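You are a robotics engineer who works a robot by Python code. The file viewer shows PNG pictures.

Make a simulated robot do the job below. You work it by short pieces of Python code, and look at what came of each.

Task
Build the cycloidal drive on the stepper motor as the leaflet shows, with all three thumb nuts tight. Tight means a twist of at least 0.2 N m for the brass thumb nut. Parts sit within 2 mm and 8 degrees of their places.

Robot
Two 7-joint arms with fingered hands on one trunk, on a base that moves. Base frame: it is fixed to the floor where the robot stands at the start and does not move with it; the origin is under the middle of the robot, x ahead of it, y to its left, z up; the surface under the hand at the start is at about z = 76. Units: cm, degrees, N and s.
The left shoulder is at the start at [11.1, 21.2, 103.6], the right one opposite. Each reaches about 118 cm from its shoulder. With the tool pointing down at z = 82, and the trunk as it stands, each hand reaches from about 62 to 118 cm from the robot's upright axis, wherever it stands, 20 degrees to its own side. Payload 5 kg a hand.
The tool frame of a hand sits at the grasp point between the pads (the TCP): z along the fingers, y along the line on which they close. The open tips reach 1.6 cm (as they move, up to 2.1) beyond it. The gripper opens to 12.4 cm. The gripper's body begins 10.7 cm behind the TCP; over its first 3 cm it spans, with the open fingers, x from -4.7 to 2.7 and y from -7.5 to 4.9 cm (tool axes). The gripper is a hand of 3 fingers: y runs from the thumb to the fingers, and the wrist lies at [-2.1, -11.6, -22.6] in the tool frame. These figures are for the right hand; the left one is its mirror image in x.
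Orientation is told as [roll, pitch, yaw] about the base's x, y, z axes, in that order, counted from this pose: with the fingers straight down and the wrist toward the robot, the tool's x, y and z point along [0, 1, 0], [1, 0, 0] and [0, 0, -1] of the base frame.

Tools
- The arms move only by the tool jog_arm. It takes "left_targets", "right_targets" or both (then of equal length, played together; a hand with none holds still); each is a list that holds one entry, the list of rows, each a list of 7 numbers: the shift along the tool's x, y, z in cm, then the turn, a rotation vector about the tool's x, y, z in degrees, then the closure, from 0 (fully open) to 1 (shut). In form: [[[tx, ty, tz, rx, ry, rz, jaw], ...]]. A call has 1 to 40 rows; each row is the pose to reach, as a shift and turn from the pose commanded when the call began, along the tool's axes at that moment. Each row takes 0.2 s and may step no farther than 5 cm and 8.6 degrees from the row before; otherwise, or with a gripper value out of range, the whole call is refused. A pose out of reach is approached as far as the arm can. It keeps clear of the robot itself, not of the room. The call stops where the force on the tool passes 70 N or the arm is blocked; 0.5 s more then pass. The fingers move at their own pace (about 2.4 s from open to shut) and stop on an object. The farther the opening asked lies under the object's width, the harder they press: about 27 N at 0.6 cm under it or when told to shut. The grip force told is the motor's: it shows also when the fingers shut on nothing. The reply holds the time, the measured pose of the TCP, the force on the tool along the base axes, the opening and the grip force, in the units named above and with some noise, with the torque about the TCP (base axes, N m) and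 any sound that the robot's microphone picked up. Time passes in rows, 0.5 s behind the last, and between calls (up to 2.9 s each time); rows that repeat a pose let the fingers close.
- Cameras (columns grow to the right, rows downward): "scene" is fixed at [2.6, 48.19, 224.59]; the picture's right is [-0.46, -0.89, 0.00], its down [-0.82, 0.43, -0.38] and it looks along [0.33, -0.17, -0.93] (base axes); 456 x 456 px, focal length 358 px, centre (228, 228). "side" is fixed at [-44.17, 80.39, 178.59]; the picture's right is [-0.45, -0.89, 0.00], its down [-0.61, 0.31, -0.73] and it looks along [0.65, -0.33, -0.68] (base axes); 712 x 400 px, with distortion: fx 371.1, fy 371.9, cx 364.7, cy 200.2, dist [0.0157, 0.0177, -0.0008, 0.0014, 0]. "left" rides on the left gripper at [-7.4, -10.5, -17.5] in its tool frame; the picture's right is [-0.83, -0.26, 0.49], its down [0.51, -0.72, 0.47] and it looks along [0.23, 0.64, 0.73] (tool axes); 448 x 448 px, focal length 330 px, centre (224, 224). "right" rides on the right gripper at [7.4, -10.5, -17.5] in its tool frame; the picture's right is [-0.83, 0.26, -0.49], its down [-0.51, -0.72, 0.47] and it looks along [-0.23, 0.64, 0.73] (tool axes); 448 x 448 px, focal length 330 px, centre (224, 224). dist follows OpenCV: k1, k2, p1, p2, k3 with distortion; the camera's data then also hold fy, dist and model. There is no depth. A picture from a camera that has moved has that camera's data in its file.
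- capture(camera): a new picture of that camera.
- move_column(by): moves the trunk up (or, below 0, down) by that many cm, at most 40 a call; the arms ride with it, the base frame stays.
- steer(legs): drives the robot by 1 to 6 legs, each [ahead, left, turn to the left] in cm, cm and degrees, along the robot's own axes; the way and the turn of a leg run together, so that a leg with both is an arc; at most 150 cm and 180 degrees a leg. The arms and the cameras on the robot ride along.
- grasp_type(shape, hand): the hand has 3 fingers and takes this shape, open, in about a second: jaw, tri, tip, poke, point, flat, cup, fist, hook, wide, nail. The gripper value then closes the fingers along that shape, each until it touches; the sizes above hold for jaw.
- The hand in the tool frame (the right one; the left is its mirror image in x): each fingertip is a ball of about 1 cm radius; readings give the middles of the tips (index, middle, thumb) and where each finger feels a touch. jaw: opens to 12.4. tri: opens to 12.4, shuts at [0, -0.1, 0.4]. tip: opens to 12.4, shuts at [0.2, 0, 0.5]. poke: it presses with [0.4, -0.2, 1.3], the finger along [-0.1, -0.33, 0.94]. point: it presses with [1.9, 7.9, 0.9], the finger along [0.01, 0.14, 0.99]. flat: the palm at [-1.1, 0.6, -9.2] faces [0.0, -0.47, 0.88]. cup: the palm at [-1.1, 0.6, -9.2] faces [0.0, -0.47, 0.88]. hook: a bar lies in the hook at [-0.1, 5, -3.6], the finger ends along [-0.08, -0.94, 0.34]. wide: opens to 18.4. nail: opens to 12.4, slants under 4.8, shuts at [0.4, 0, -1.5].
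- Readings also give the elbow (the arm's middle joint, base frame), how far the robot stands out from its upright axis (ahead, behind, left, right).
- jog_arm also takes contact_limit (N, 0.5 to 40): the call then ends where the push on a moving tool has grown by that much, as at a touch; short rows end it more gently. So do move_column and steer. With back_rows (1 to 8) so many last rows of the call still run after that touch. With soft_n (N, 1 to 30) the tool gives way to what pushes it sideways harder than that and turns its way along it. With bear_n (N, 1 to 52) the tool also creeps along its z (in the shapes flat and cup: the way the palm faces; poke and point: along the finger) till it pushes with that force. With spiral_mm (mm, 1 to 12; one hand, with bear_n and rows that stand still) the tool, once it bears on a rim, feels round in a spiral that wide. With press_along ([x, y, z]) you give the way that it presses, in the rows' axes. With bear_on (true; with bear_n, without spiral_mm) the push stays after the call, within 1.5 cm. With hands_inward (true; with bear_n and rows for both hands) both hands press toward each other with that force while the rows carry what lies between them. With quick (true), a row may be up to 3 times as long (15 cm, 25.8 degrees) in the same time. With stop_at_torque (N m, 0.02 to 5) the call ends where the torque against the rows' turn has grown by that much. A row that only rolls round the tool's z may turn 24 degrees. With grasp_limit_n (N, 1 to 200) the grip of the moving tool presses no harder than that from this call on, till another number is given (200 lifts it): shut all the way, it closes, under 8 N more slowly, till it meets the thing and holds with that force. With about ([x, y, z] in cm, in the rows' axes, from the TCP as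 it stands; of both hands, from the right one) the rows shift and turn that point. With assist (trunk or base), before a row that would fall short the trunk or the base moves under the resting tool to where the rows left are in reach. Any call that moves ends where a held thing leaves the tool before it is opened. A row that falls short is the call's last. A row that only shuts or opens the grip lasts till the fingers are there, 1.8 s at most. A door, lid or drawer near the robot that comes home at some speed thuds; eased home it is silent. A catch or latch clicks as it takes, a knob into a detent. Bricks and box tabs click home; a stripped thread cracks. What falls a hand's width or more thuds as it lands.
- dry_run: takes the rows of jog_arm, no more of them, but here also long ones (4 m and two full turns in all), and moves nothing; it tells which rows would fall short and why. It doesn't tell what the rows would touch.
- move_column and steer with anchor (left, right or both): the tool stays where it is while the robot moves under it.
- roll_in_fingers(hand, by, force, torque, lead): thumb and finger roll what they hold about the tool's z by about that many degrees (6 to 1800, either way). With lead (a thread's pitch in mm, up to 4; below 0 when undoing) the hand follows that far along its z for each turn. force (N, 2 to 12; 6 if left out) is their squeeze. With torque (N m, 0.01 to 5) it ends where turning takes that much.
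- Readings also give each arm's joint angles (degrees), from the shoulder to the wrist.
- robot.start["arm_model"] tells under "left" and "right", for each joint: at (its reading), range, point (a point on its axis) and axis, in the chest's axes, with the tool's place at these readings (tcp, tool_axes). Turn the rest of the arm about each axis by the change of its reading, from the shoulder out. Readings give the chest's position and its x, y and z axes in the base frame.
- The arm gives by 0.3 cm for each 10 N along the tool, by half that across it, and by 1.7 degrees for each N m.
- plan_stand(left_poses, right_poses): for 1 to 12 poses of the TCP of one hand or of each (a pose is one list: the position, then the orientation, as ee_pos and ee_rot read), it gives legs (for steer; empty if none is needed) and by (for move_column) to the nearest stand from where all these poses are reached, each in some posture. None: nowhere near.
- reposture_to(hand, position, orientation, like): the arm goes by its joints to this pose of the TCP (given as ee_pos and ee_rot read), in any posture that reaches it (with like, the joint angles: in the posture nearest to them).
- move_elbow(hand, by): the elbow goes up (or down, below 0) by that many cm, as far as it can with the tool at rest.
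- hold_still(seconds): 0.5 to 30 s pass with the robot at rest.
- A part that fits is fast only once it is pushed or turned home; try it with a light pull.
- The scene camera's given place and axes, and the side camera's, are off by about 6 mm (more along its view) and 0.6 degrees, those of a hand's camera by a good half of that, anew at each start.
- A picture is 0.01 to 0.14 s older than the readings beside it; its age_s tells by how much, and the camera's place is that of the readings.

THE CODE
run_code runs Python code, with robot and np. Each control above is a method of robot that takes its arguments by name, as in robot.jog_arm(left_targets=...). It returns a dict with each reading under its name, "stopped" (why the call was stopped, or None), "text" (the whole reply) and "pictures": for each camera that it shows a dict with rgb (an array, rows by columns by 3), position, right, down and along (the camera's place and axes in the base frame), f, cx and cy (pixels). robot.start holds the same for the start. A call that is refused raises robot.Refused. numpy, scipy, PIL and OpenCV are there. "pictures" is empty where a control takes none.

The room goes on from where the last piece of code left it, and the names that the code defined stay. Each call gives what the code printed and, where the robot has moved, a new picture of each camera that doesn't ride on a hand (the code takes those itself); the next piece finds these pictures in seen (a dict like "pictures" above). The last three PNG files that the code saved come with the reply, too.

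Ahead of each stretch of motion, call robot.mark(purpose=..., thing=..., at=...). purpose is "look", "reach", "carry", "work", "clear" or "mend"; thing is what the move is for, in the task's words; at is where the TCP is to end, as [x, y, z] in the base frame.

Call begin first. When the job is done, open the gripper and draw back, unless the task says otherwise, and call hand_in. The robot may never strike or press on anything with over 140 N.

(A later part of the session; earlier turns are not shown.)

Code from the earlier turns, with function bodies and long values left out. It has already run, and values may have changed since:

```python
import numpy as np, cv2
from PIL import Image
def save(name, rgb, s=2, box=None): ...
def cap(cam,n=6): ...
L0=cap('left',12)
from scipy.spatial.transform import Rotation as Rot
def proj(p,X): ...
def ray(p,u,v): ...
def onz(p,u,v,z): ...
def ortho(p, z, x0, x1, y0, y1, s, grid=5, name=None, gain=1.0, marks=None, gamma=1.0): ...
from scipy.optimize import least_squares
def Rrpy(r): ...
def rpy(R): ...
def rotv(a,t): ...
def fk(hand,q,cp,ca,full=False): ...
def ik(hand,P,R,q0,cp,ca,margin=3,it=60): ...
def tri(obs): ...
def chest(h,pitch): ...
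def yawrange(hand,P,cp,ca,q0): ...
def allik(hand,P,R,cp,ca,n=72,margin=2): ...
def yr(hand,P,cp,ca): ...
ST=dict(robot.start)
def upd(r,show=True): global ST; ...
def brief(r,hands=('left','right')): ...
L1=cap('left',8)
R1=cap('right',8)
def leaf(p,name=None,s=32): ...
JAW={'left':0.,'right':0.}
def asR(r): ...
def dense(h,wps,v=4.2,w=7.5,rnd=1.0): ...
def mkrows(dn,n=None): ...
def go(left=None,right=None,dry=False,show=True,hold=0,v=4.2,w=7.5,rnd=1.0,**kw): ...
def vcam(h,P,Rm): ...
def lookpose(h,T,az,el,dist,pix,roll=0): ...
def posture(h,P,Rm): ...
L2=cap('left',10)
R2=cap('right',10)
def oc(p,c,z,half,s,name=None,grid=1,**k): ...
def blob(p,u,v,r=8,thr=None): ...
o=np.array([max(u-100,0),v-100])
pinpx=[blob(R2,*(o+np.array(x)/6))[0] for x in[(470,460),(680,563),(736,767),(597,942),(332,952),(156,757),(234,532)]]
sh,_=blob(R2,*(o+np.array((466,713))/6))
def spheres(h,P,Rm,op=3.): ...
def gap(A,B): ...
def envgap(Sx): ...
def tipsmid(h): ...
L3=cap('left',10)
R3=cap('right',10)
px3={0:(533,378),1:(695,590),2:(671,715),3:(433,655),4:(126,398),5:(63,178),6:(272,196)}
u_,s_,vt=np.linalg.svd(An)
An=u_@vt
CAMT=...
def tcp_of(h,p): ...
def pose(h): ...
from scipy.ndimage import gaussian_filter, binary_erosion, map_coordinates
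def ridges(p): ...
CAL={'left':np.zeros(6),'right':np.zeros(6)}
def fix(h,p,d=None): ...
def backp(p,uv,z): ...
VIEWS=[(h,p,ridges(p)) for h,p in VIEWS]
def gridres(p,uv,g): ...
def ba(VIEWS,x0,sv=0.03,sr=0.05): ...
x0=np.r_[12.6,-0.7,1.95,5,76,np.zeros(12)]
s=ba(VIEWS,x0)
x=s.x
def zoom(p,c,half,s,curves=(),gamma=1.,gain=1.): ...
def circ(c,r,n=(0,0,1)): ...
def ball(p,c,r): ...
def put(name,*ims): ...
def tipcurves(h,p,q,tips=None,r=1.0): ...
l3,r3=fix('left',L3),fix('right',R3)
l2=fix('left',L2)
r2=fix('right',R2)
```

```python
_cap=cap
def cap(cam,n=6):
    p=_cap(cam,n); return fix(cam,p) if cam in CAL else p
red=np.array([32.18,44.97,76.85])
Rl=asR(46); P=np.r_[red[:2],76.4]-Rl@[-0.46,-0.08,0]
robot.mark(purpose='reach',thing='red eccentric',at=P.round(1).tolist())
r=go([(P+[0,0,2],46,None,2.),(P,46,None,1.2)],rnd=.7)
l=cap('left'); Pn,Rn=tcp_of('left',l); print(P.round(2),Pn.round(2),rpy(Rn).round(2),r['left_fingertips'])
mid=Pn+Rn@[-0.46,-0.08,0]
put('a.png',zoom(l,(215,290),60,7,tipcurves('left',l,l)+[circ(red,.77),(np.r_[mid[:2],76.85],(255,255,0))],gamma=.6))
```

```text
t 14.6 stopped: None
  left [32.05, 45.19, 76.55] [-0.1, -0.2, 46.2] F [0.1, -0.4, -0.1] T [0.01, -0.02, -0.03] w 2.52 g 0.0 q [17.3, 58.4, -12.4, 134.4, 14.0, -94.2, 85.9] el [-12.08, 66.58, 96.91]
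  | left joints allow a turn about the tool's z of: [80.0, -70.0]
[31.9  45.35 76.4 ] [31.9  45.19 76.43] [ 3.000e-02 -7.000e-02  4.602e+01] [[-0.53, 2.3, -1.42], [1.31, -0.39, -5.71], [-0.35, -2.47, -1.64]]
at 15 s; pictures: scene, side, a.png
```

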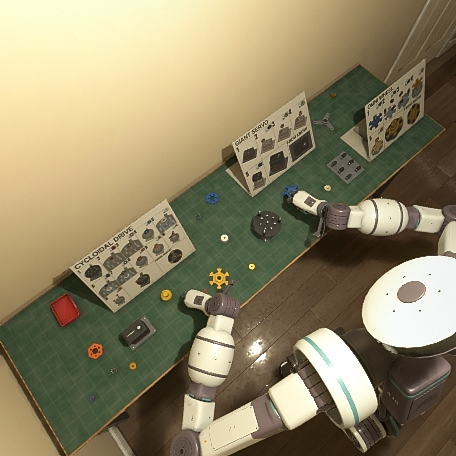

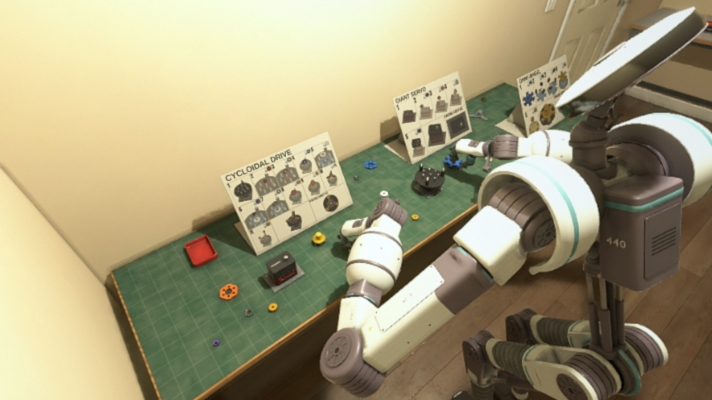

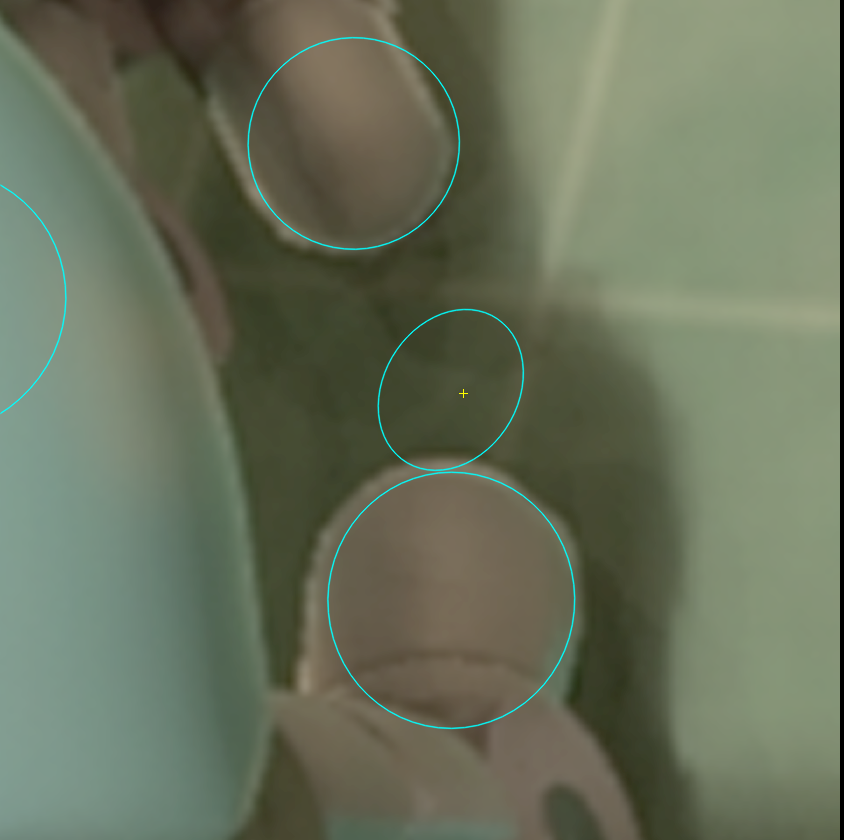

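```python
print(r['text'])
l=cap('left'); sc=cap('scene'); sd=cap('side')
save('a.png',np.clip(255*(l['rgb']/255.)**.7,0,255).astype(np.uint8),2.5)
put('b.png',zoom(sc,red,60,6,[red]),zoom(sd,red,60,6,[red]))
```

```text
time: 14.6
left_ee_pos: [32.05, 45.19, 76.55]
left_ee_rot: [-0.1, -0.2, 46.2]
left_contact_force: [0.1, -0.4, -0.1]
left_ft_torque: [0.01, -0.02, -0.03]
left_width: 2.52
left_gripper_force: 0.0
left_shape: nail
left_fingertips: [[-0.53, 2.3, -1.42], [1.31, -0.39, -5.71], [-0.35, -2.47, -1.64]]
left_joint angles: [17.3, 58.4, -12.4, 134.4, 14.0, -94.2, 85.9]
left_elbow: [-12.08, 66.58, 96.91]
right_ee_pos: [50.09, -11.5, 82.73]
right_ee_rot: [-14.8, -17.7, 24.0]
right_contact_force: [-0.2, 0.4, -0.2]
right_ft_torque: [0.0, 0.0, -0.02]
right_width: 1.71
right_gripper_force: 0.2
right_shape: jaw
right_fingertips: [[0.77, 1.86, 0.47], [-1.55, 1.77, 0.45], [0.01, -1.8, 0.27]]
right_joint angles: [65.6, 54.0, -60.3, 125.9, 9.4, -62.2, 46.9]
right_elbow: [9.18, -53.26, 99.47]
left joints allow a turn about the tool's z of: [80.0, -70.0]
trunk travel left (down, up): [-42.3, 14.1]
robot x, y, heading: [-18.1, 4.42, -0.1]
stands out: [73.8, 26.3, 71.2, 66.8]
chest position: [-12.43, 4.98, 123.71]
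chest axes: [[0.882, -0.0042, -0.4712], [0.0047, 1.0, 0.0], [0.4712, -0.0022, 0.882]]
at 15 s; pictures: a.png, b.png
```

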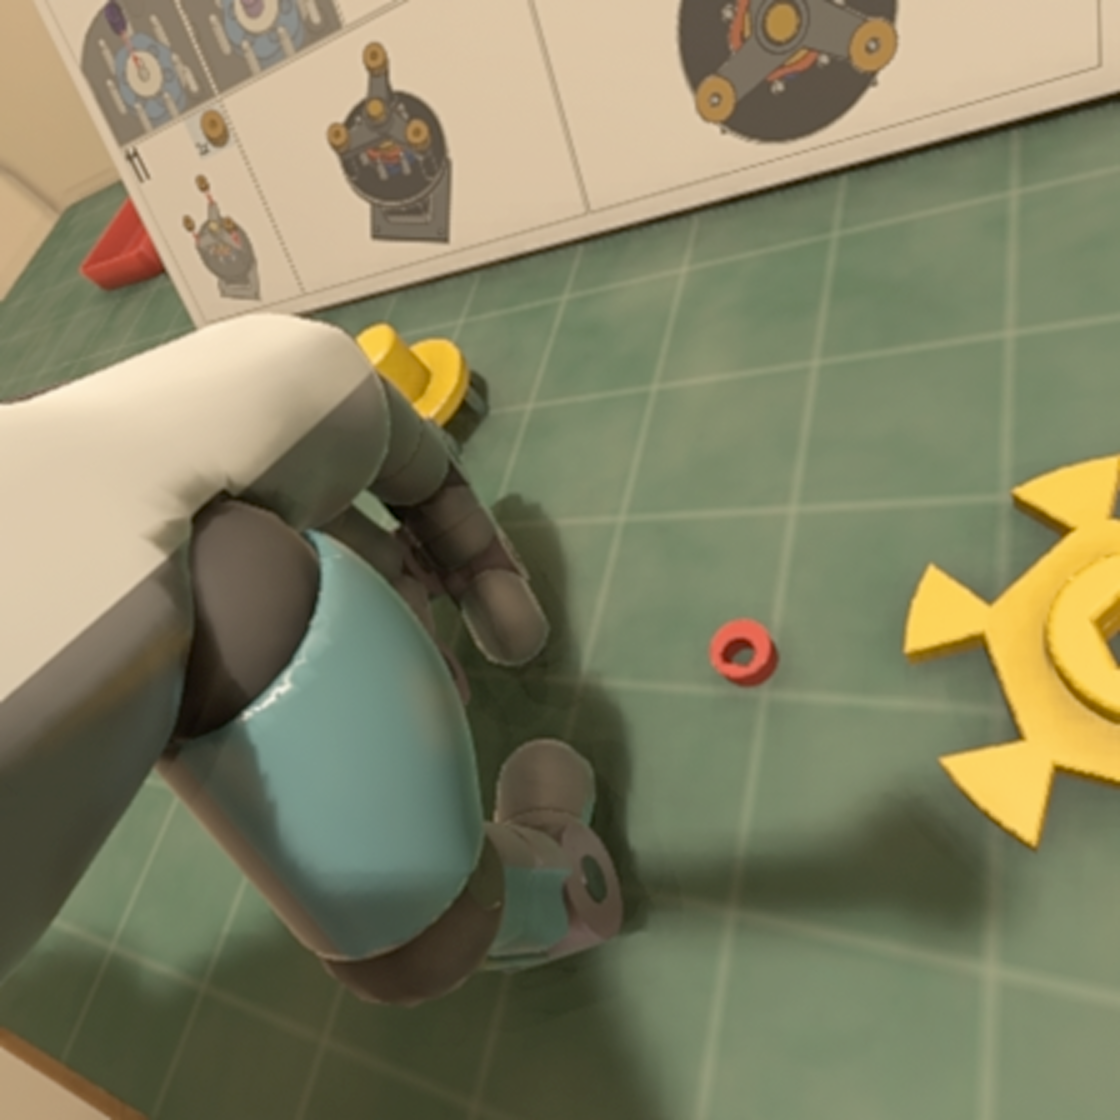

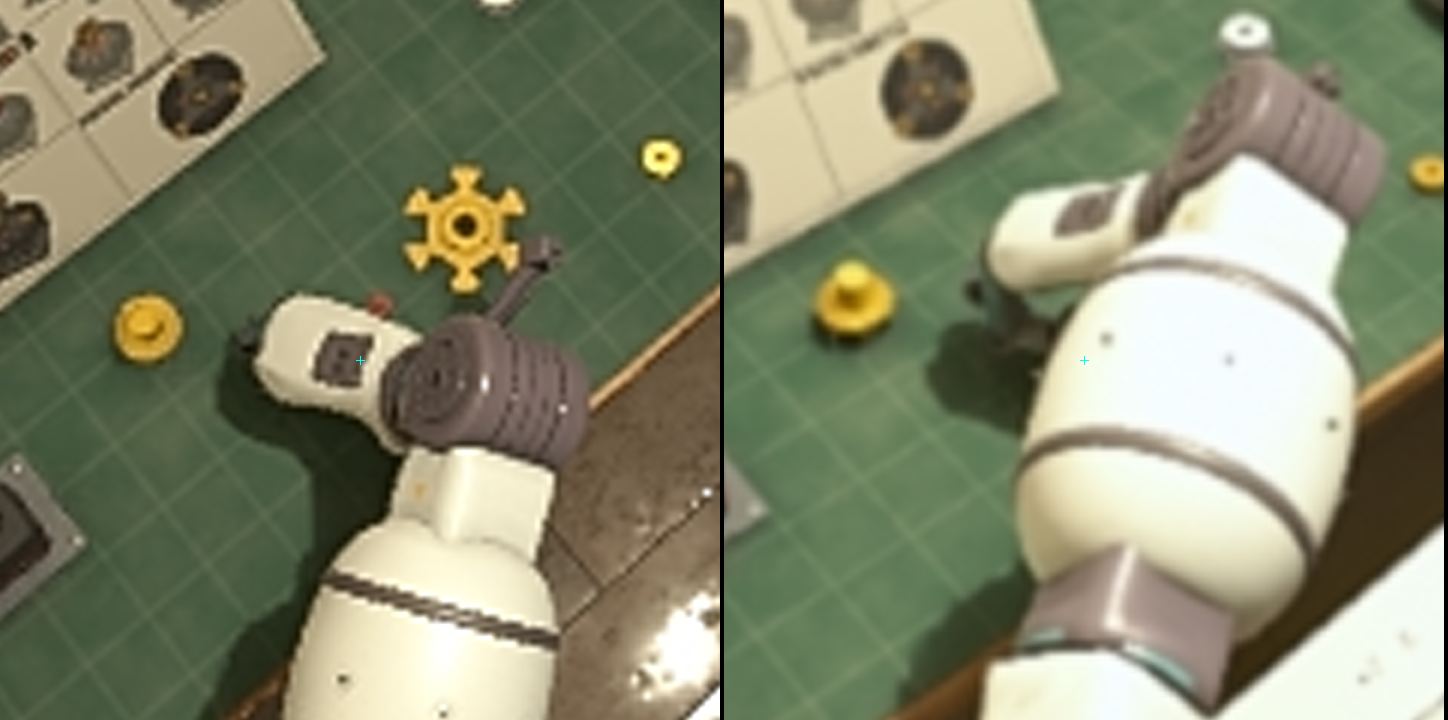

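```python
red2=onz(l,741/2.5,647/2.5,76.85); print(red2,red2-red,np.linalg.norm(red2-red))
put('a.png',oc(l,red2,76.85,1.2,280),oc(l2,red,76.85,1.2,280))
print(mkrows(dense('left',[(P+[0,0,4],46,None,2.)],rnd=.7)))
L4=l
```

```text
[35.24398925 40.68180212 76.85      ] [ 3.06398925 -4.28819788  0.        ] 5.270357781514666
[[ 1.92918347e-02  2.04424140e-02 -6.70304405e-01  1.15423739e-02
  -4.77595495e-03  3.33974883e-03  7.90000000e-01]
 [ 6.51218975e-02  6.90058156e-02 -2.26269276e+00  3.89626649e-02
  -1.61218077e-02  1.12737220e-02  7.90000000e-01]
 [ 1.04251514e-01  1.10469151e-01 -3.62227077e+00  6.23740549e-02
  -2.58088742e-02  1.80477325e-02  7.90000000e-01]
 [ 1.14362793e-01  1.21183475e-01 -3.97359220e+00  6.84236695e-02
  -2.83120583e-02  1.97981691e-02  7.90000000e-01]]
at 15 s; pictures: a.png
```

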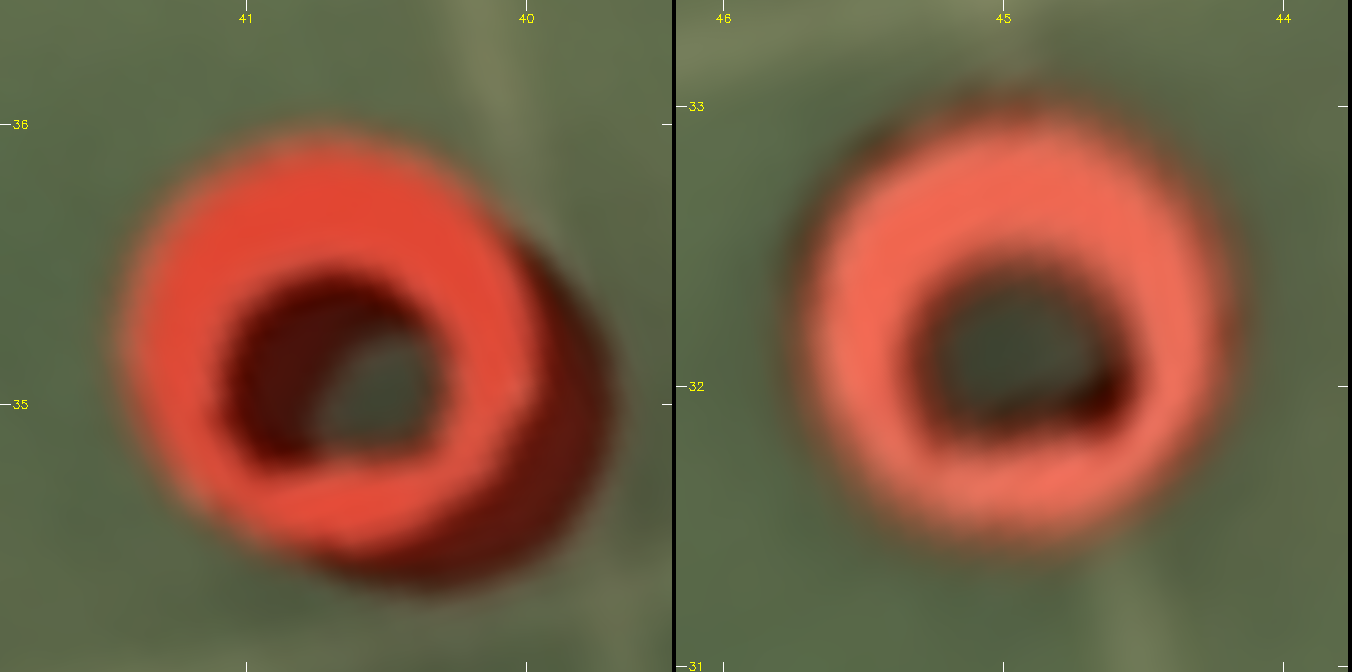

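```python
red=red2.copy(); Rl=asR(43); P=np.r_[red[:2],76.6]-Rl@[-0.46,-0.08,0]
robot.mark(purpose='mend',thing='red eccentric (it lies 5 cm from where it was)',at=P.round(1).tolist())
Pn,Rn=pose('left')
r=go([(Pn+[0.3,-0.4,2.0],45,0.76,1.5),(P+[0,0,1.8],43,0.76,2.),(P+[0,0,0.7],43,0.76,.7)],rnd=.7)
l=cap('left'); Pn,Rn=tcp_of('left',l); print(P.round(2),Pn.round(2),rpy(Rn).round(2),r['left_fingertips'])
mid=Pn+Rn@[-0.46,-0.08,0]
put('a.png',zoom(l,(225,295),60,7,tipcurves('left',l,l)+[circ(red,.77),(np.r_[mid[:2],76.85],(255,255,0))],gamma=.6))
```

```text
t 16.5 stopped: None
  left [35.18, 41.08, 77.24] [0.1, 0.1, 43.3] F [0.0, -0.1, -0.8] T [0.02, -0.01, 0.03] w 2.83 g 0.1 q [26.9, 53.1, -18.9, 133.0, 12.7, -98.4, 81.4] el [-7.45, 63.9, 93.03]
  | left joints allow a turn about the tool's z of: [270.0, -20.0]
[34.99 41.07 76.6 ] [35.08 41.16 77.23] [2.000e-02 1.900e-01 4.325e+01] [[-0.49, 2.55, -1.36], [1.31, -0.39, -5.71], [-0.27, -2.56, -1.63]]
at 17 s; pictures: scene, side, a.png
```

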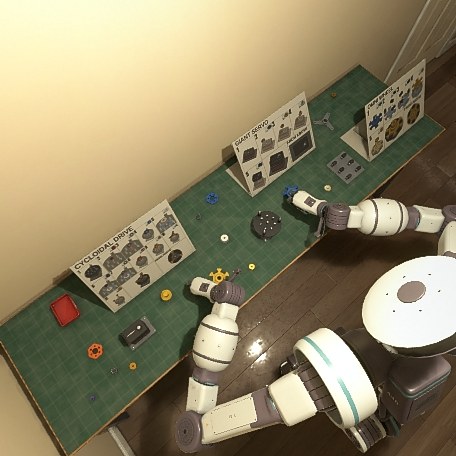

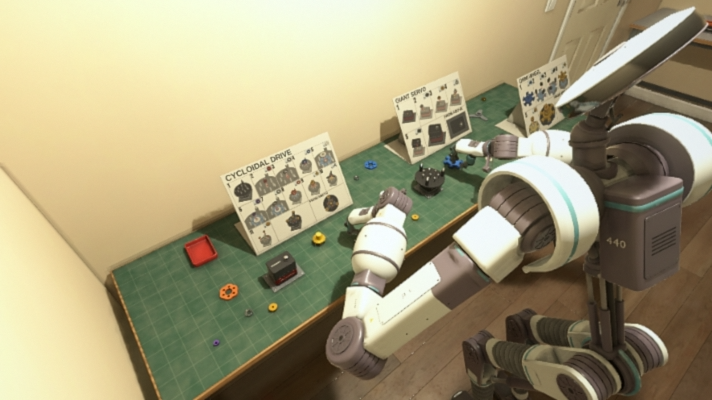

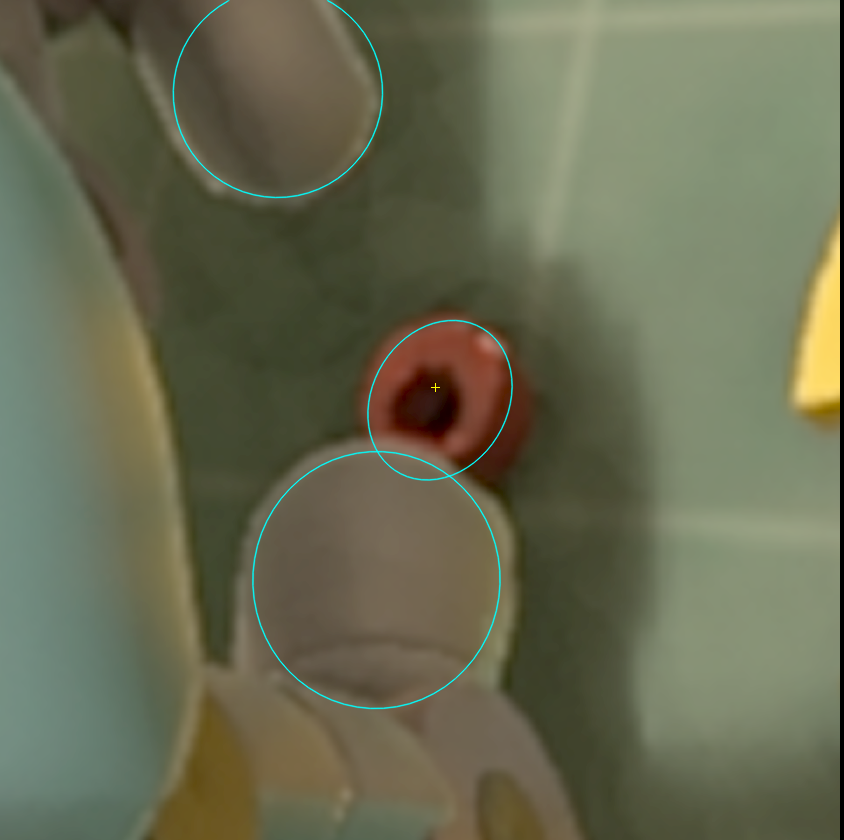

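```python
def jog(h,rows,show=True,**kw):
    rows=np.array(rows,float); r=robot.jog_arm(**{h+'_targets':[rows.round(4).tolist()]},**kw); JAW[h]=float(rows[-1,6]); upd(r,False)
    if show: brief(r,[h])
    return r
robot.mark(purpose='reach',thing='red eccentric',at=[35.0,41.1,75.6])
r=jog('left',[[0,-.03,.5,0,0,0,.76]]+[[0,-.05,.7,0,0,0,.76]]*5,bear_n=3)
l=cap('left'); Pn,Rn=tcp_of('left',l); print(Pn.round(2),rpy(Rn).round(2),r['left_fingertips'])
mid=Pn+Rn@[-0.46,-0.08,0]
put('a.png',zoom(l,(215,285),60,7,tipcurves('left',l,l)+[circ(red,.77),(np.r_[mid[:2],76.85],(255,255,0))],gamma=.6))
```

```text
t 18.1 stopped: None
  left [35.03, 41.28, 75.9] [0.1, 0.1, 43.3] F [-0.2, 0.7, -0.3] T [-0.03, -0.04, 0.02] w 2.83 g 0.1 q [26.0, 52.8, -19.3, 132.0, 11.5, -96.9, 81.6] el [-8.18, 63.71, 92.62]
  | left_mean force: [-0.08, 0.09, -0.05]
  | right_mean force: [-0.06, -0.05, 0.2]
  | left joints allow a turn about the tool's z of: [270.0, -20.0]
[34.94 41.2  75.84] [-0.    0.18 43.26] [[-0.49, 2.55, -1.36], [1.31, -0.39, -5.71], [-0.27, -2.56, -1.63]]
at 18 s; pictures: scene, side, a.png
```

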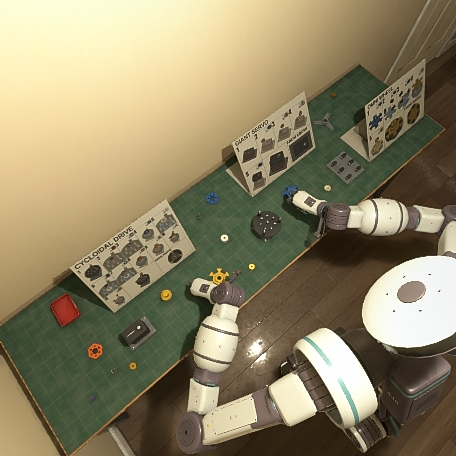

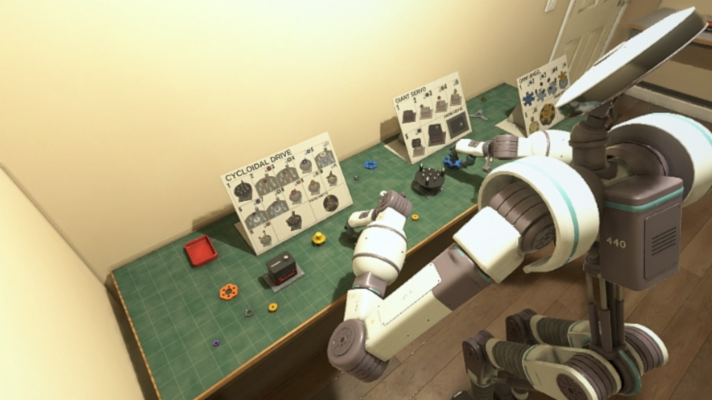

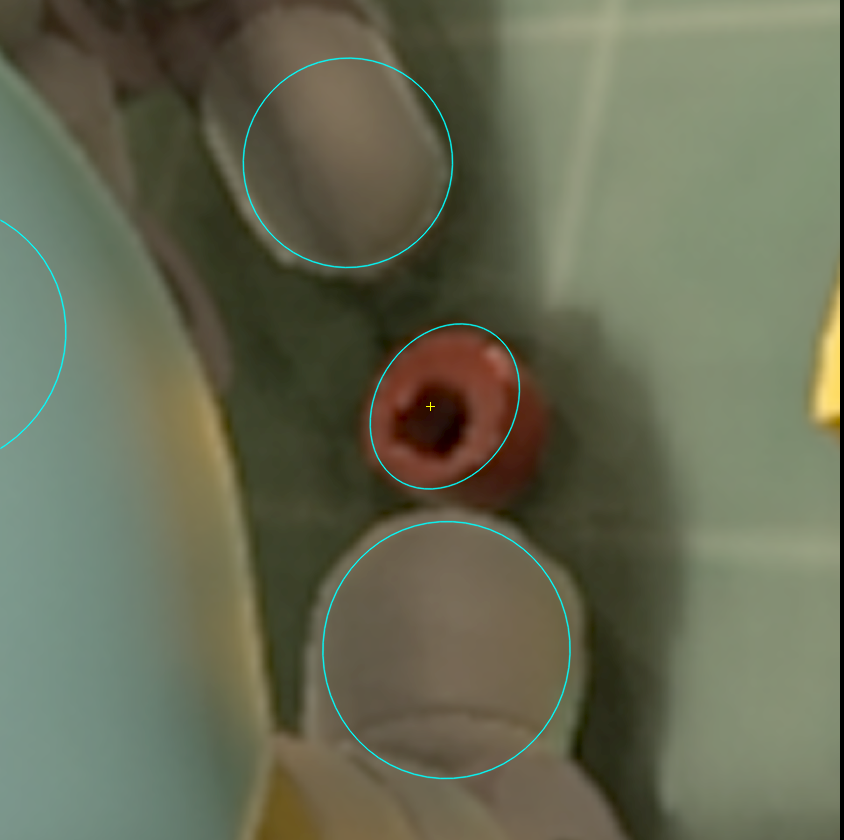

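```python
r=jog('left',[[-.1,0,.25,0,0,0,.76]]*5,bear_n=3)
Pn,Rn=pose('left'); print(Pn.round(2))
if r['left_contact_force'][2]>1.2 or Pn[2]<75.55:
    r=jog('left',[[0,0,0,0,0,0,1]]*3,bear_n=3,grasp_limit_n=5)
l=cap('left'); Pn,Rn=tcp_of('left',l); print(Pn.round(2),rpy(Rn).round(2),r['left_fingertips'])
mid=Pn+Rn@[-0.46,-0.08,0]
put('a.png',zoom(l,(215,285),60,7,tipcurves('left',l,l)+[circ(red,.77),(np.r_[mid[:2],76.85],(255,255,0))],gamma=.6))
```

```text
t 19.3 stopped: None
  left [35.17, 41.18, 75.41] [0.0, 0.0, 43.3] F [0.6, -1.1, 2.4] T [0.05, -0.05, -0.01] w 2.96 g 0.0 q [25.9, 52.4, -19.7, 131.6, 10.9, -96.5, 81.7] el [-8.05, 63.44, 92.51]
  | left_mean force: [0.22, 0.08, 2.24]
  | left_touch: [[-0.97, 1.9, -0.54], -, -]
  | right_mean force: [0.02, 0.06, -0.25]
  | left joints allow a turn about the tool's z of: [270.0, -20.0]
[35.1  41.05 75.56]
t 21.4 stopped: None
  left [35.13, 41.14, 75.39] [0.0, 0.1, 43.3] F [0.3, 0.7, 2.7] T [0.01, 0.01, -0.03] w 0.87 g 3.6 q [26.0, 52.3, -19.7, 131.6, 10.9, -96.6, 81.7] el [-8.25, 63.16, 92.31]
  | left_mean force: [0.62, 0.15, 2.3]
  | left_touch: [[-0.55, 0.54, -1.0], -, [-0.18, -0.88, -1.32]]
  | right_mean force: [0.0, 0.02, 0.17]
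  | left joints allow a turn about the tool's z of: [270.0, -20.0]
[35.06 41.   75.53] [-0.06  0.05 43.34] [[-0.65, 1.29, -1.5], [1.34, -0.39, -6.49], [-0.18, -1.77, -1.58]]
at 21 s; pictures: scene, side, a.png
```

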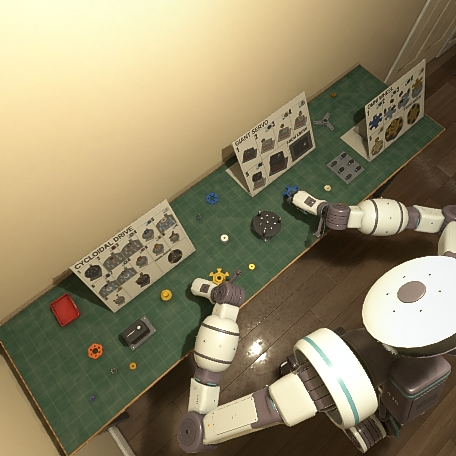

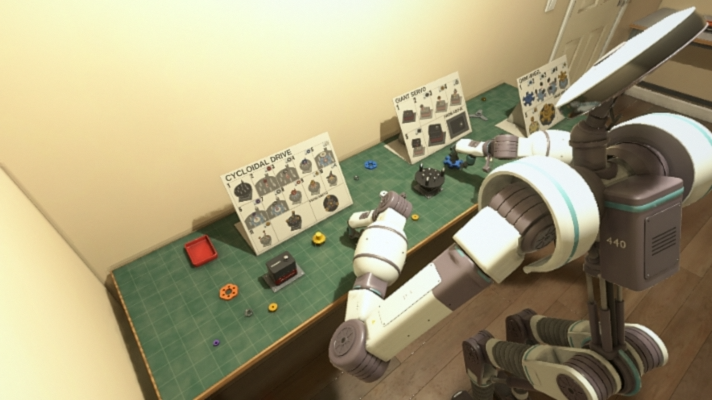

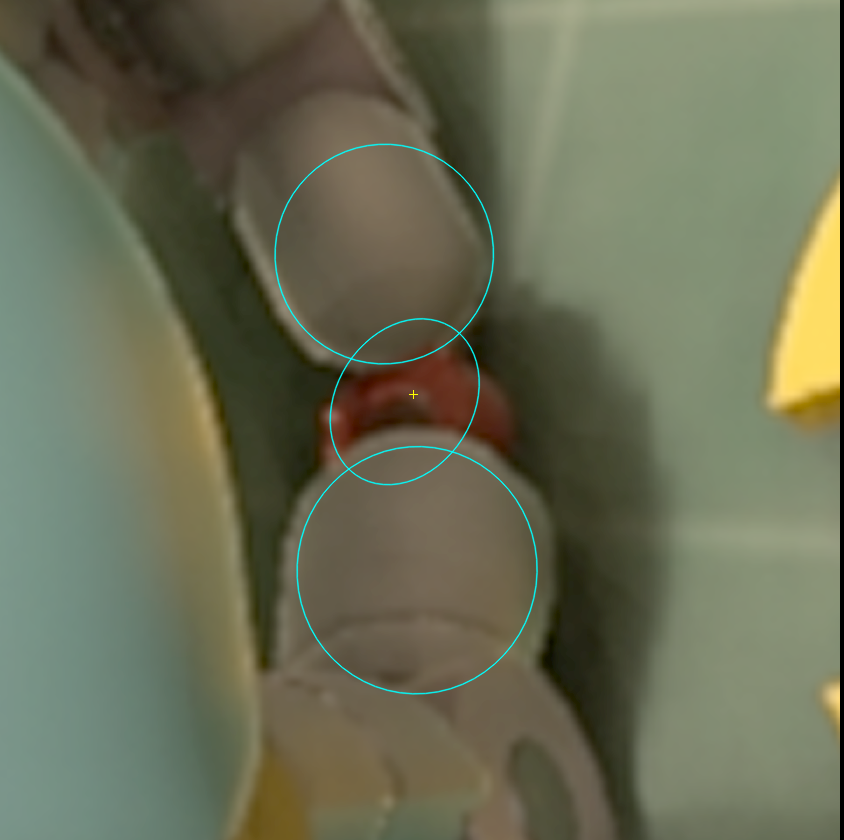

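```python
r2=fix('right',R2); r3=fix('right',R3)
PIN=np.array([tri([(r3,*(np.array(px3[k])/6)),(r2,*pinpx[j])]) for k,j in zip(range(7),[1,2,3,4,5,6,0])]); C=PIN.mean(0); print(C.round(3),np.linalg.norm(PIN-C,axis=1).round(3),np.degrees(np.arctan2(*(PIN-C)[:,1::-1].T)).round(1))
print('resid',np.abs(proj(r2,PIN)-np.array(pinpx)[[1,2,3,4,5,6,0]]).max())
st=[blob(R2,*(o+np.array(x)/6),r=6)[0] for x in((911,490),(470,1147),(48,342))]
A=tri([(r2,*st[0]),(r3,783/6,291/6)]); B=tri([(r2,*st[1]),(r3,800/6,742/6)]); Cc=onz(r2,*st[2],(A[2]+B[2])/2)
for T in(A,B,Cc): print(T.round(2),np.hypot(*(T-C)[:2]).round(2),np.degrees(np.arctan2(*(T-C)[1::-1])).round(1))
cv=[]
for T in(A,B,Cc):
    cv+= [circ(T,.25),circ([*T[:2],84.7],.8),circ([*T[:2],82.2],.8)]
for T in PIN: cv+=[circ(T,.3),circ([*T[:2],82.2],.3)]
cv+=[circ([*C[:2],82.2],6.8),circ([*C[:2],83.9],.35),circ([*C[:2],82.2],.35)]
put('a.png',zoom(r2,(80,255),85,4.5,cv,gamma=.6),zoom(r3,(80,100),85,4.5,cv,gamma=.6))
```

```text
[48.021  4.227 84.095] [3.165 3.148 3.138 3.164 3.148 3.135 3.148] [  25.8  -25.7  -77.5 -128.8 -180.   128.5   76.8]
resid 0.39338073328056566
[53.04  5.34 86.08] 5.14 12.5
[46.45 -0.82 86.18] 5.28 -107.4
[44.44  8.14 86.13] 5.3 132.4
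at 21 s; pictures: a.png
```

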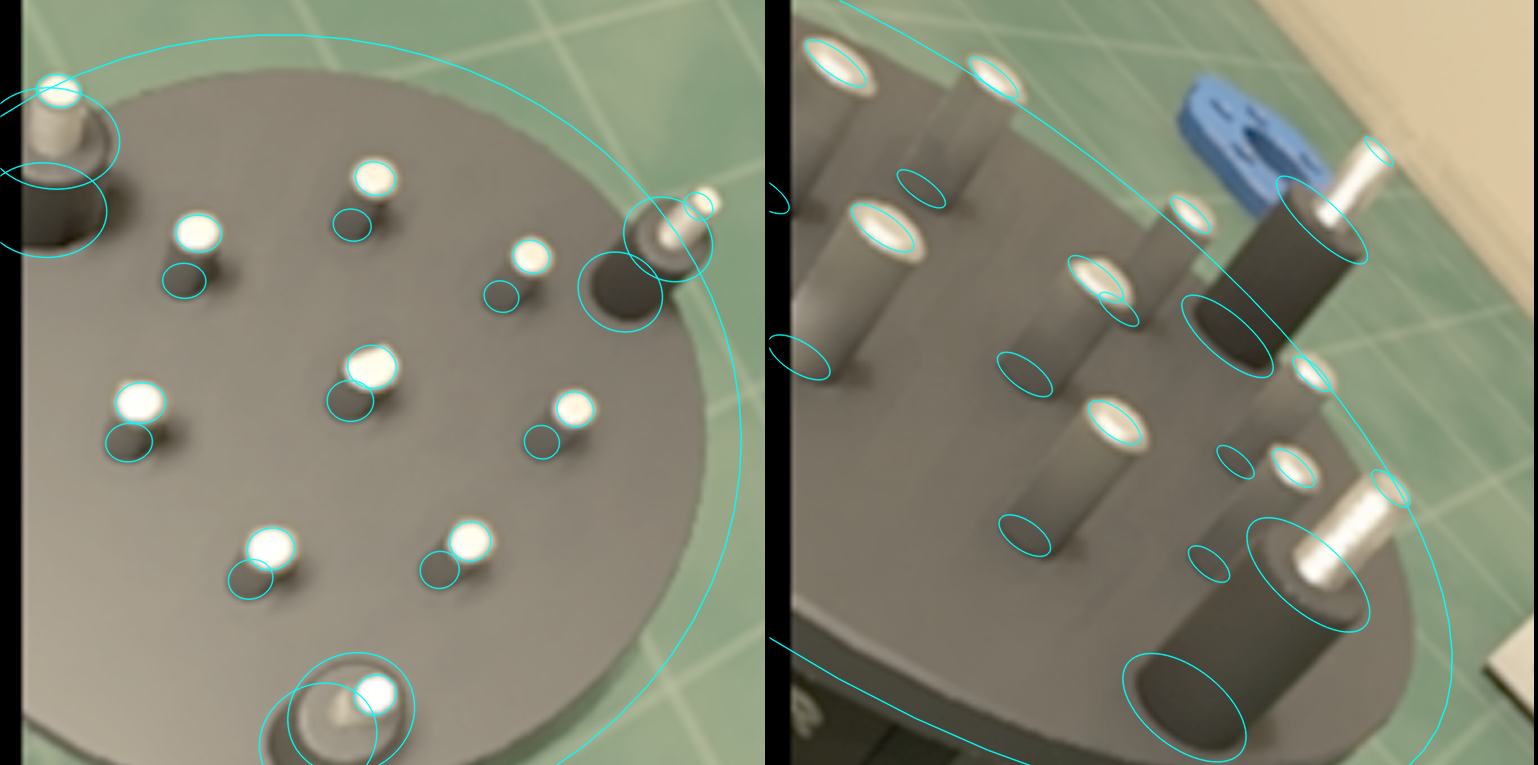

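```python
C=np.array([48.02,4.21]); 
robot.mark(purpose='mend',thing='red eccentric (grip anew with the tip pinch, which clears the motor posts)',at=[35.2,40.9,81.5])
r=jog('left',[[0,0,-.15,0,0,0,.8]]*2)
Pn,Rn=pose('left')
r=go([(Pn+[0,0,2],43,.78,1.2),([35.1,41,82],20,.7)],rnd=.7,show=False)
upd(robot.grasp_type(shape='tip',hand='left')); JAW['left']=0.; print(ST['left_fingertips'])
l=cap('left'); 
put('a.png',zoom(l,(224,224),224,1.8,[circ(red,.77)],gamma=.7),oc(l,red,76.85,1.4,280,marks=[(*red[:2],.77)],gamma=.7))
```

```text
t 22.3 stopped: None
  left [35.15, 40.99, 75.5] [0.1, 0.1, 43.3] F [0.0, 0.0, -0.5] T [0.03, -0.03, 0.04] w 1.53 g 0.0 q [26.0, 52.3, -19.7, 131.7, 11.0, -96.7, 81.6] el [-8.0, 63.17, 92.26]
  | left_touch: [[-1.02, 1.02, -0.51], -, -]
  | left joints allow a turn about the tool's z of: [270.0, -20.0]
t 25.2 stopped: None
  left [35.16, 40.98, 81.96] [-0.1, 0.1, 19.7] F [-0.5, 0.2, -0.3] T [0.0, 0.03, -0.02] w 11.03 g 0.1 q [22.5, 64.7, -12.5, 136.5, 25.9, -81.3, 67.1] el [-8.82, 68.9, 101.45]
  right [50.09, -11.5, 82.73] [-14.8, -17.7, 24.0] F [0.0, -0.7, 0.8] T [0.0, -0.02, 0.03] w 1.71 g 0.1 q [65.5, 54.0, -60.4, 125.8, 9.3, -62.1, 47.0] el [9.05, -53.01, 99.63]
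[[0.03, 6.95, 0.44], [1.25, -0.43, -5.72], [-0.17, -6.81, 0.31]]
at 26 s; pictures: scene, side, a.png
```

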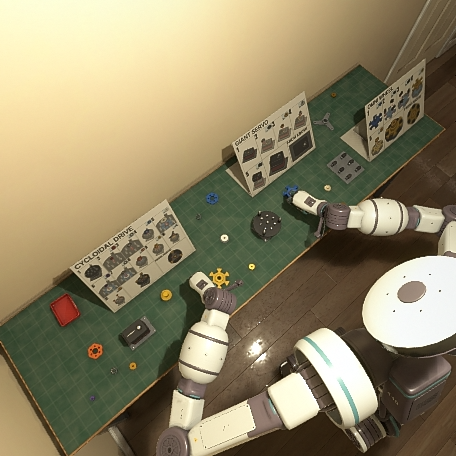

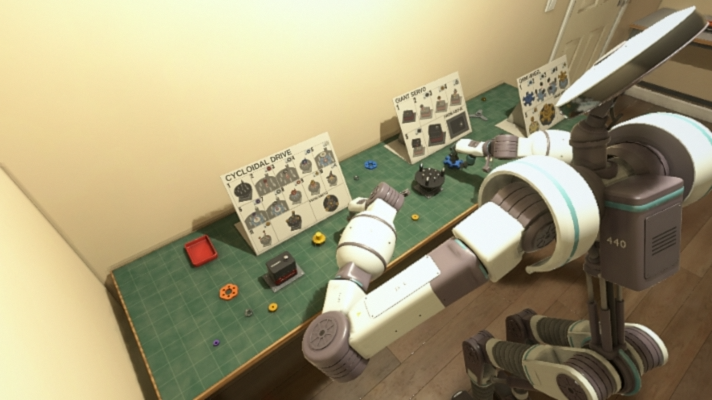

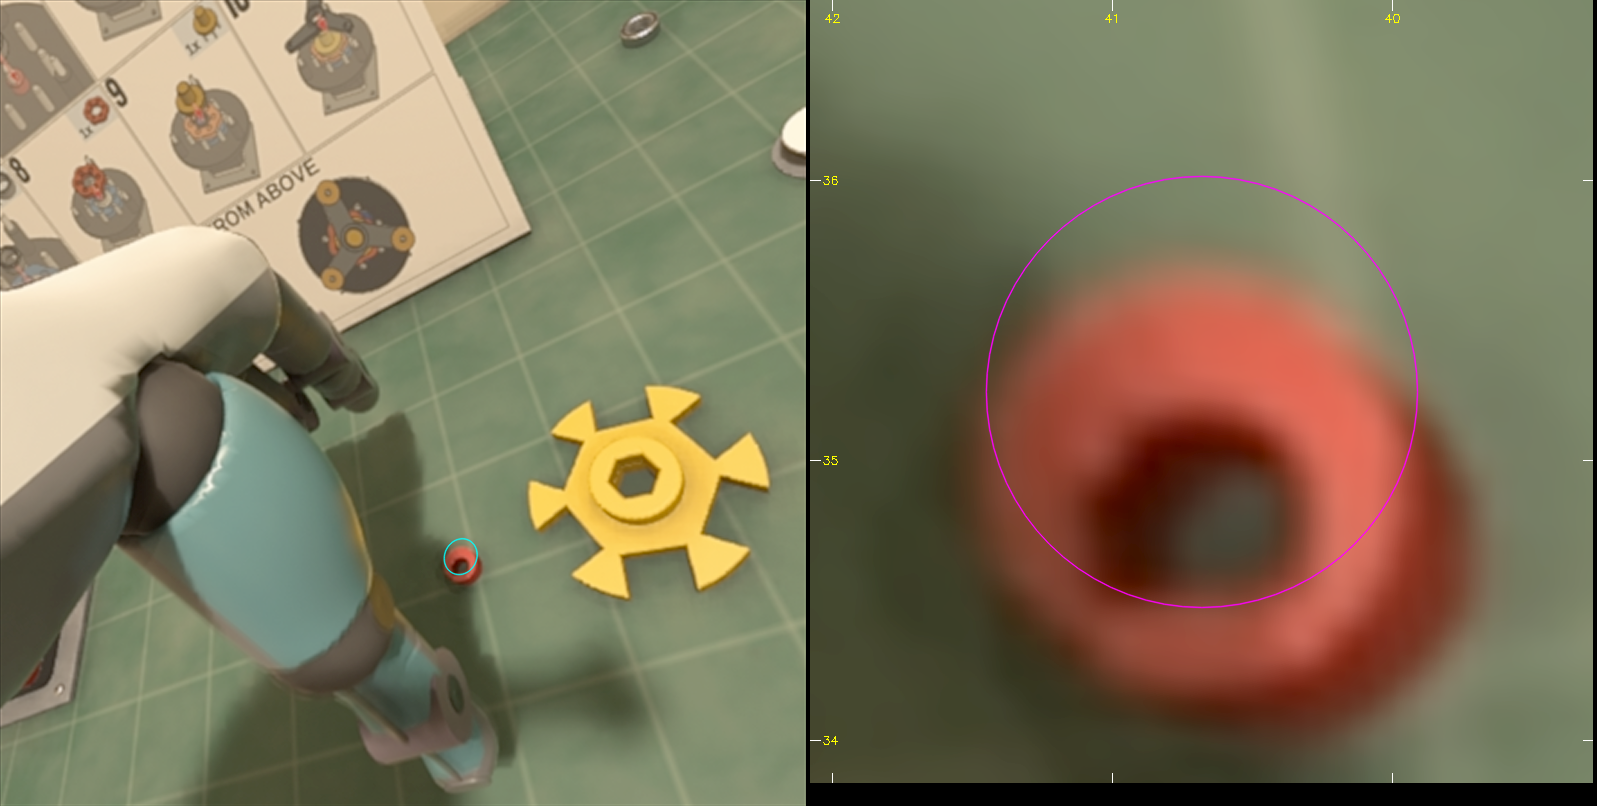

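```python
def fitshape(p,z,x0,regions,rad,chan=lambda im:im[...,0],free=None,sig=0.8,mask=None,ss=3,grad=True):
    # regions(X,Y,x)-> list of signed distances (negative inside); first two params are the centre
    c=proj(p,[x0[0],x0[1],z]); k=np.abs(proj(p,circ([x0[0],x0[1],z],rad))-c).max()+4
    u0,v0=np.maximum((c-k).astype(int),0); u1,v1=np.minimum((c+k).astype(int)+1,448)
    I=chan(p['rgb'][v0:v1,u0:u1].astype(float)); H,W=I.shape[:2]; I=I.reshape(H,W,-1)
    U,V=np.meshgrid(u0+(np.arange(W*ss)+.5)/ss,v0+(np.arange(H*ss)+.5)/ss)
    X=backp(p,np.c_[U.ravel(),V.ravel()],z)[0].reshape(H*ss,W*ss,3); px=np.linalg.norm(p['position']-[x0[0],x0[1],z])/330/ss
    dn=lambda a:a.reshape(H,ss,W,ss).mean((1,3)); Xc,Yc=dn(X[...,0])-x0[0],dn(X[...,1])-x0[1]
    m=np.hypot(Xc,Yc)<rad
    if mask is not None: m&=mask(Xc+x0[0],Yc+x0[1],p['rgb'][v0:v1,u0:u1].astype(float))
    x0=np.array(x0,float); free=list(range(len(x0))) if free is None else list(free)
    def f(y):
        x=x0.copy(); x[free]=y[:-1]; rest=np.ones((H*ss,W*ss)); cols=[]
        ms=[]
        for sd in regions(X[...,0],X[...,1],x):
            a=np.clip(.5-sd/px/1.5,0,1)*rest; rest=rest-a; ms.append(a)
        for a in ms+[rest]:
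            b=dn(gaussian_filter(a,abs(y[-1])*ss))[m]; cols+=[b,b*Xc[m],b*Yc[m]] if grad else [b]
        A=np.stack(cols,1); w=np.linalg.lstsq(A,I[m],rcond=None)[0]; return (A@w-I[m]).ravel()
    s=least_squares(f,np.r_[x0[free],sig],diff_step=None,x_scale=0.1,loss='soft_l1',f_scale=6,jac=lambda y:np.stack([(f(y+d)-f(y-d))/0.008 for d in np.eye(len(y))*0.004],1),max_nfev=40)
    x=x0.copy(); x[free]=s.x[:-1]; return x,round(float(np.sqrt(np.mean(s.fun**2))),1),round(s.x[-1],2)
def ecc_reg(X,Y,x):
    cx,cy,th,R,e,rh,fl=x; ux,uy=np.cos(th),np.sin(th); hx,hy=cx-e*ux,cy-e*uy
    return [np.maximum(np.hypot(X-hx,Y-hy)-rh,-((X-hx)*ux+(Y-hy)*uy)-fl),np.hypot(X-cx,Y-cy)-R]
L5=l
for p,c in((l2,[32.18,44.97]),(L4,red2),(L5,[34.96,40.72])):
    x,e,sg=fitshape(p,76.85,[c[0],c[1],.1,.76,.16,.41,.3],ecc_reg,1.0); print(x.round(3),np.degrees(x[2]).round(1),e,sg)
def sh_reg(X,Y,x):
    cx,cy,th,R,fl=x; return [np.maximum(np.hypot(X-cx,Y-cy)-R,((X-cx)*np.cos(th)+(Y-cy)*np.sin(th))-fl)]
x,e,sg=fitshape(r2,83.9,[48.02,4.2,np.radians(102),.38,.26],sh_reg,.7,lambda im:im.mean(2)); print('shaft',x.round(3),np.degrees(x[2]).round(1),e,sg)
def c_reg(X,Y,x): return [np.hypot(X-x[0],Y-x[1])-x[2]]
print([fitshape(r2,84.1,[*T[:2],.3],c_reg,.6,lambda im:im.mean(2))[0].round(2) for T in PIN[:3]])
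```

```text
[32.211 44.953  0.095  0.73   0.146  0.412  0.262] 5.4 4.9 0.87
[35.218 40.703  0.117  0.731  0.159  0.413  0.275] 6.7 5.8 0.98
[34.912 40.712  0.084  0.75   0.146  0.406  0.267] 4.8 7.5 0.91
shaft [48.011  4.246  1.779  0.38   0.224] 101.9 9.7 0.63
[array([50.87,  5.58,  0.32]), array([50.83,  2.87,  0.31]), array([48.7 ,  1.17,  0.3 ])]
at 26 s; pictures: none, as the robot has not moved
```

```python
red=np.array([34.92,40.71,76.85]); Rl=asR(19); P=np.r_[red[:2],77.9]-Rl@[-0.2,0,0]
robot.mark(purpose='reach',thing='red eccentric',at=[*P[:2].round(1),77.4])
r=go([(P+[0,0,1.5],19,.78,.45),(P,19,.78,.5)],rnd=.7)
def lookhand(c,rad,half=55,s=7,extra=()):
    l=cap('left'); Pn,Rn=tcp_of('left',l); t=np.array(ST['left_fingertips']); mid=Pn+Rn@((t[0]+t[2])/2*[1,1,0])
    print('tcp',Pn.round(2),rpy(Rn).round(2),'tips',t.tolist(),'thing in tool',(Rn.T@(np.array(c)-Pn)).round(2))
    im=zoom(l,(222,295),half,s,[circ(c,rad),(np.r_[mid[:2],c[2]],(255,255,0))]+list(extra),gamma=.6); return l,im
l,im=lookhand(red,.735); put('a.png',im)
```

```text
t 28.4 stopped: None
  left [35.02, 40.79, 77.78] [0.0, 0.1, 19.3] F [0.4, -0.3, 0.6] T [-0.01, 0.01, 0.0] w 3.06 g 0.0 q [20.8, 62.8, -15.4, 133.7, 21.4, -77.6, 67.0] el [-10.25, 68.04, 99.82]
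  | left joints allow a turn about the tool's z of: [250.0, -40.0]
tcp [35.03 40.84 77.81] [ 0.08  0.23 19.2 ] tips [[-0.28, 2.2, 0.39], [1.25, -0.43, -5.72], [0.05, -2.5, 0.29]] thing in tool [-0.09 -0.14  0.96]
at 28 s; pictures: scene, side, a.png
```

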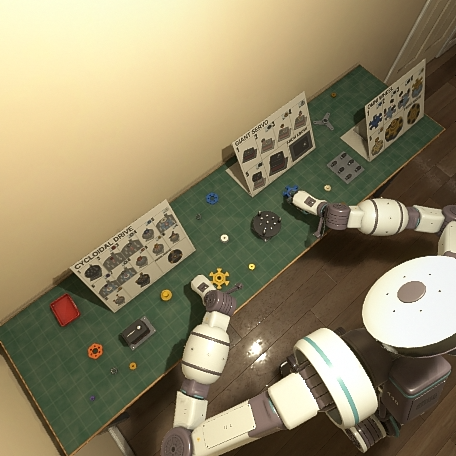

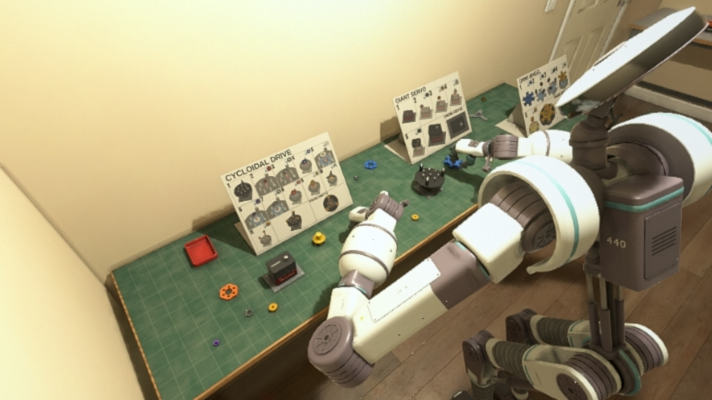

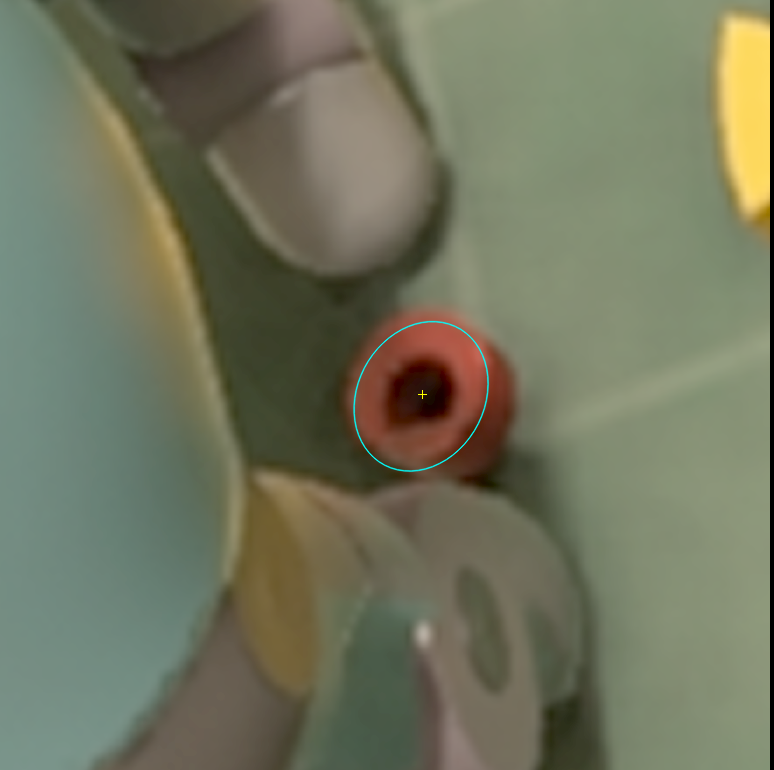

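```python
r=jog('left',[[0,0.03,.3,0,0,0,.78]]*4,bear_n=3)
print(pose('left')[0].round(2))
r=jog('left',[[0,0,0,0,0,0,1]]*2,bear_n=2,grasp_limit_n=5)
l,im=lookhand(red,.735); put('a.png',im)
```

```text
t 29.5 stopped: None
  left [35.04, 40.78, 77.81] [-0.1, 0.1, 19.3] F [0.6, 1.1, 2.7] T [0.03, -0.07, 0.02] w 2.45 g 0.1 q [20.8, 62.7, -15.3, 133.7, 21.2, -77.5, 67.0] el [-9.78, 68.09, 99.96]
  | left_mean force: [-0.4, 0.51, 6.35]
  | left_touch: [[-0.6, 2.61, 1.72], -, -]
  | right_mean force: [-0.1, 0.21, 0.1]
  | left joints allow a turn about the tool's z of: [250.0, -40.0]
[35.07 40.81 77.68]
t 31.2 stopped: None
  left [35.05, 40.95, 77.87] [-0.1, 0.0, 19.3] F [-0.6, -0.4, 4.6] T [0.02, 0.01, -0.01] w 0.6 g 5.2 q [20.8, 62.9, -15.2, 133.8, 21.5, -77.6, 67.0] el [-9.85, 68.19, 100.26]
  | left_mean force: [0.67, 0.18, 2.97]
  | left_touch: [[-0.29, 0.41, 1.05], -, [-0.07, -0.92, 1.05]]
  | right_mean force: [0.25, -0.16, 0.25]
  | left joints allow a turn about the tool's z of: [250.0, -40.0]
tcp [35.05 40.83 77.81] [-0.06  0.11 19.28] tips [[-0.22, 0.87, 0.4], [1.3, -0.4, -6.57], [-0.01, -1.31, 0.42]] thing in tool [-0.07 -0.16  0.96]
at 31 s; pictures: scene, side, a.png
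```

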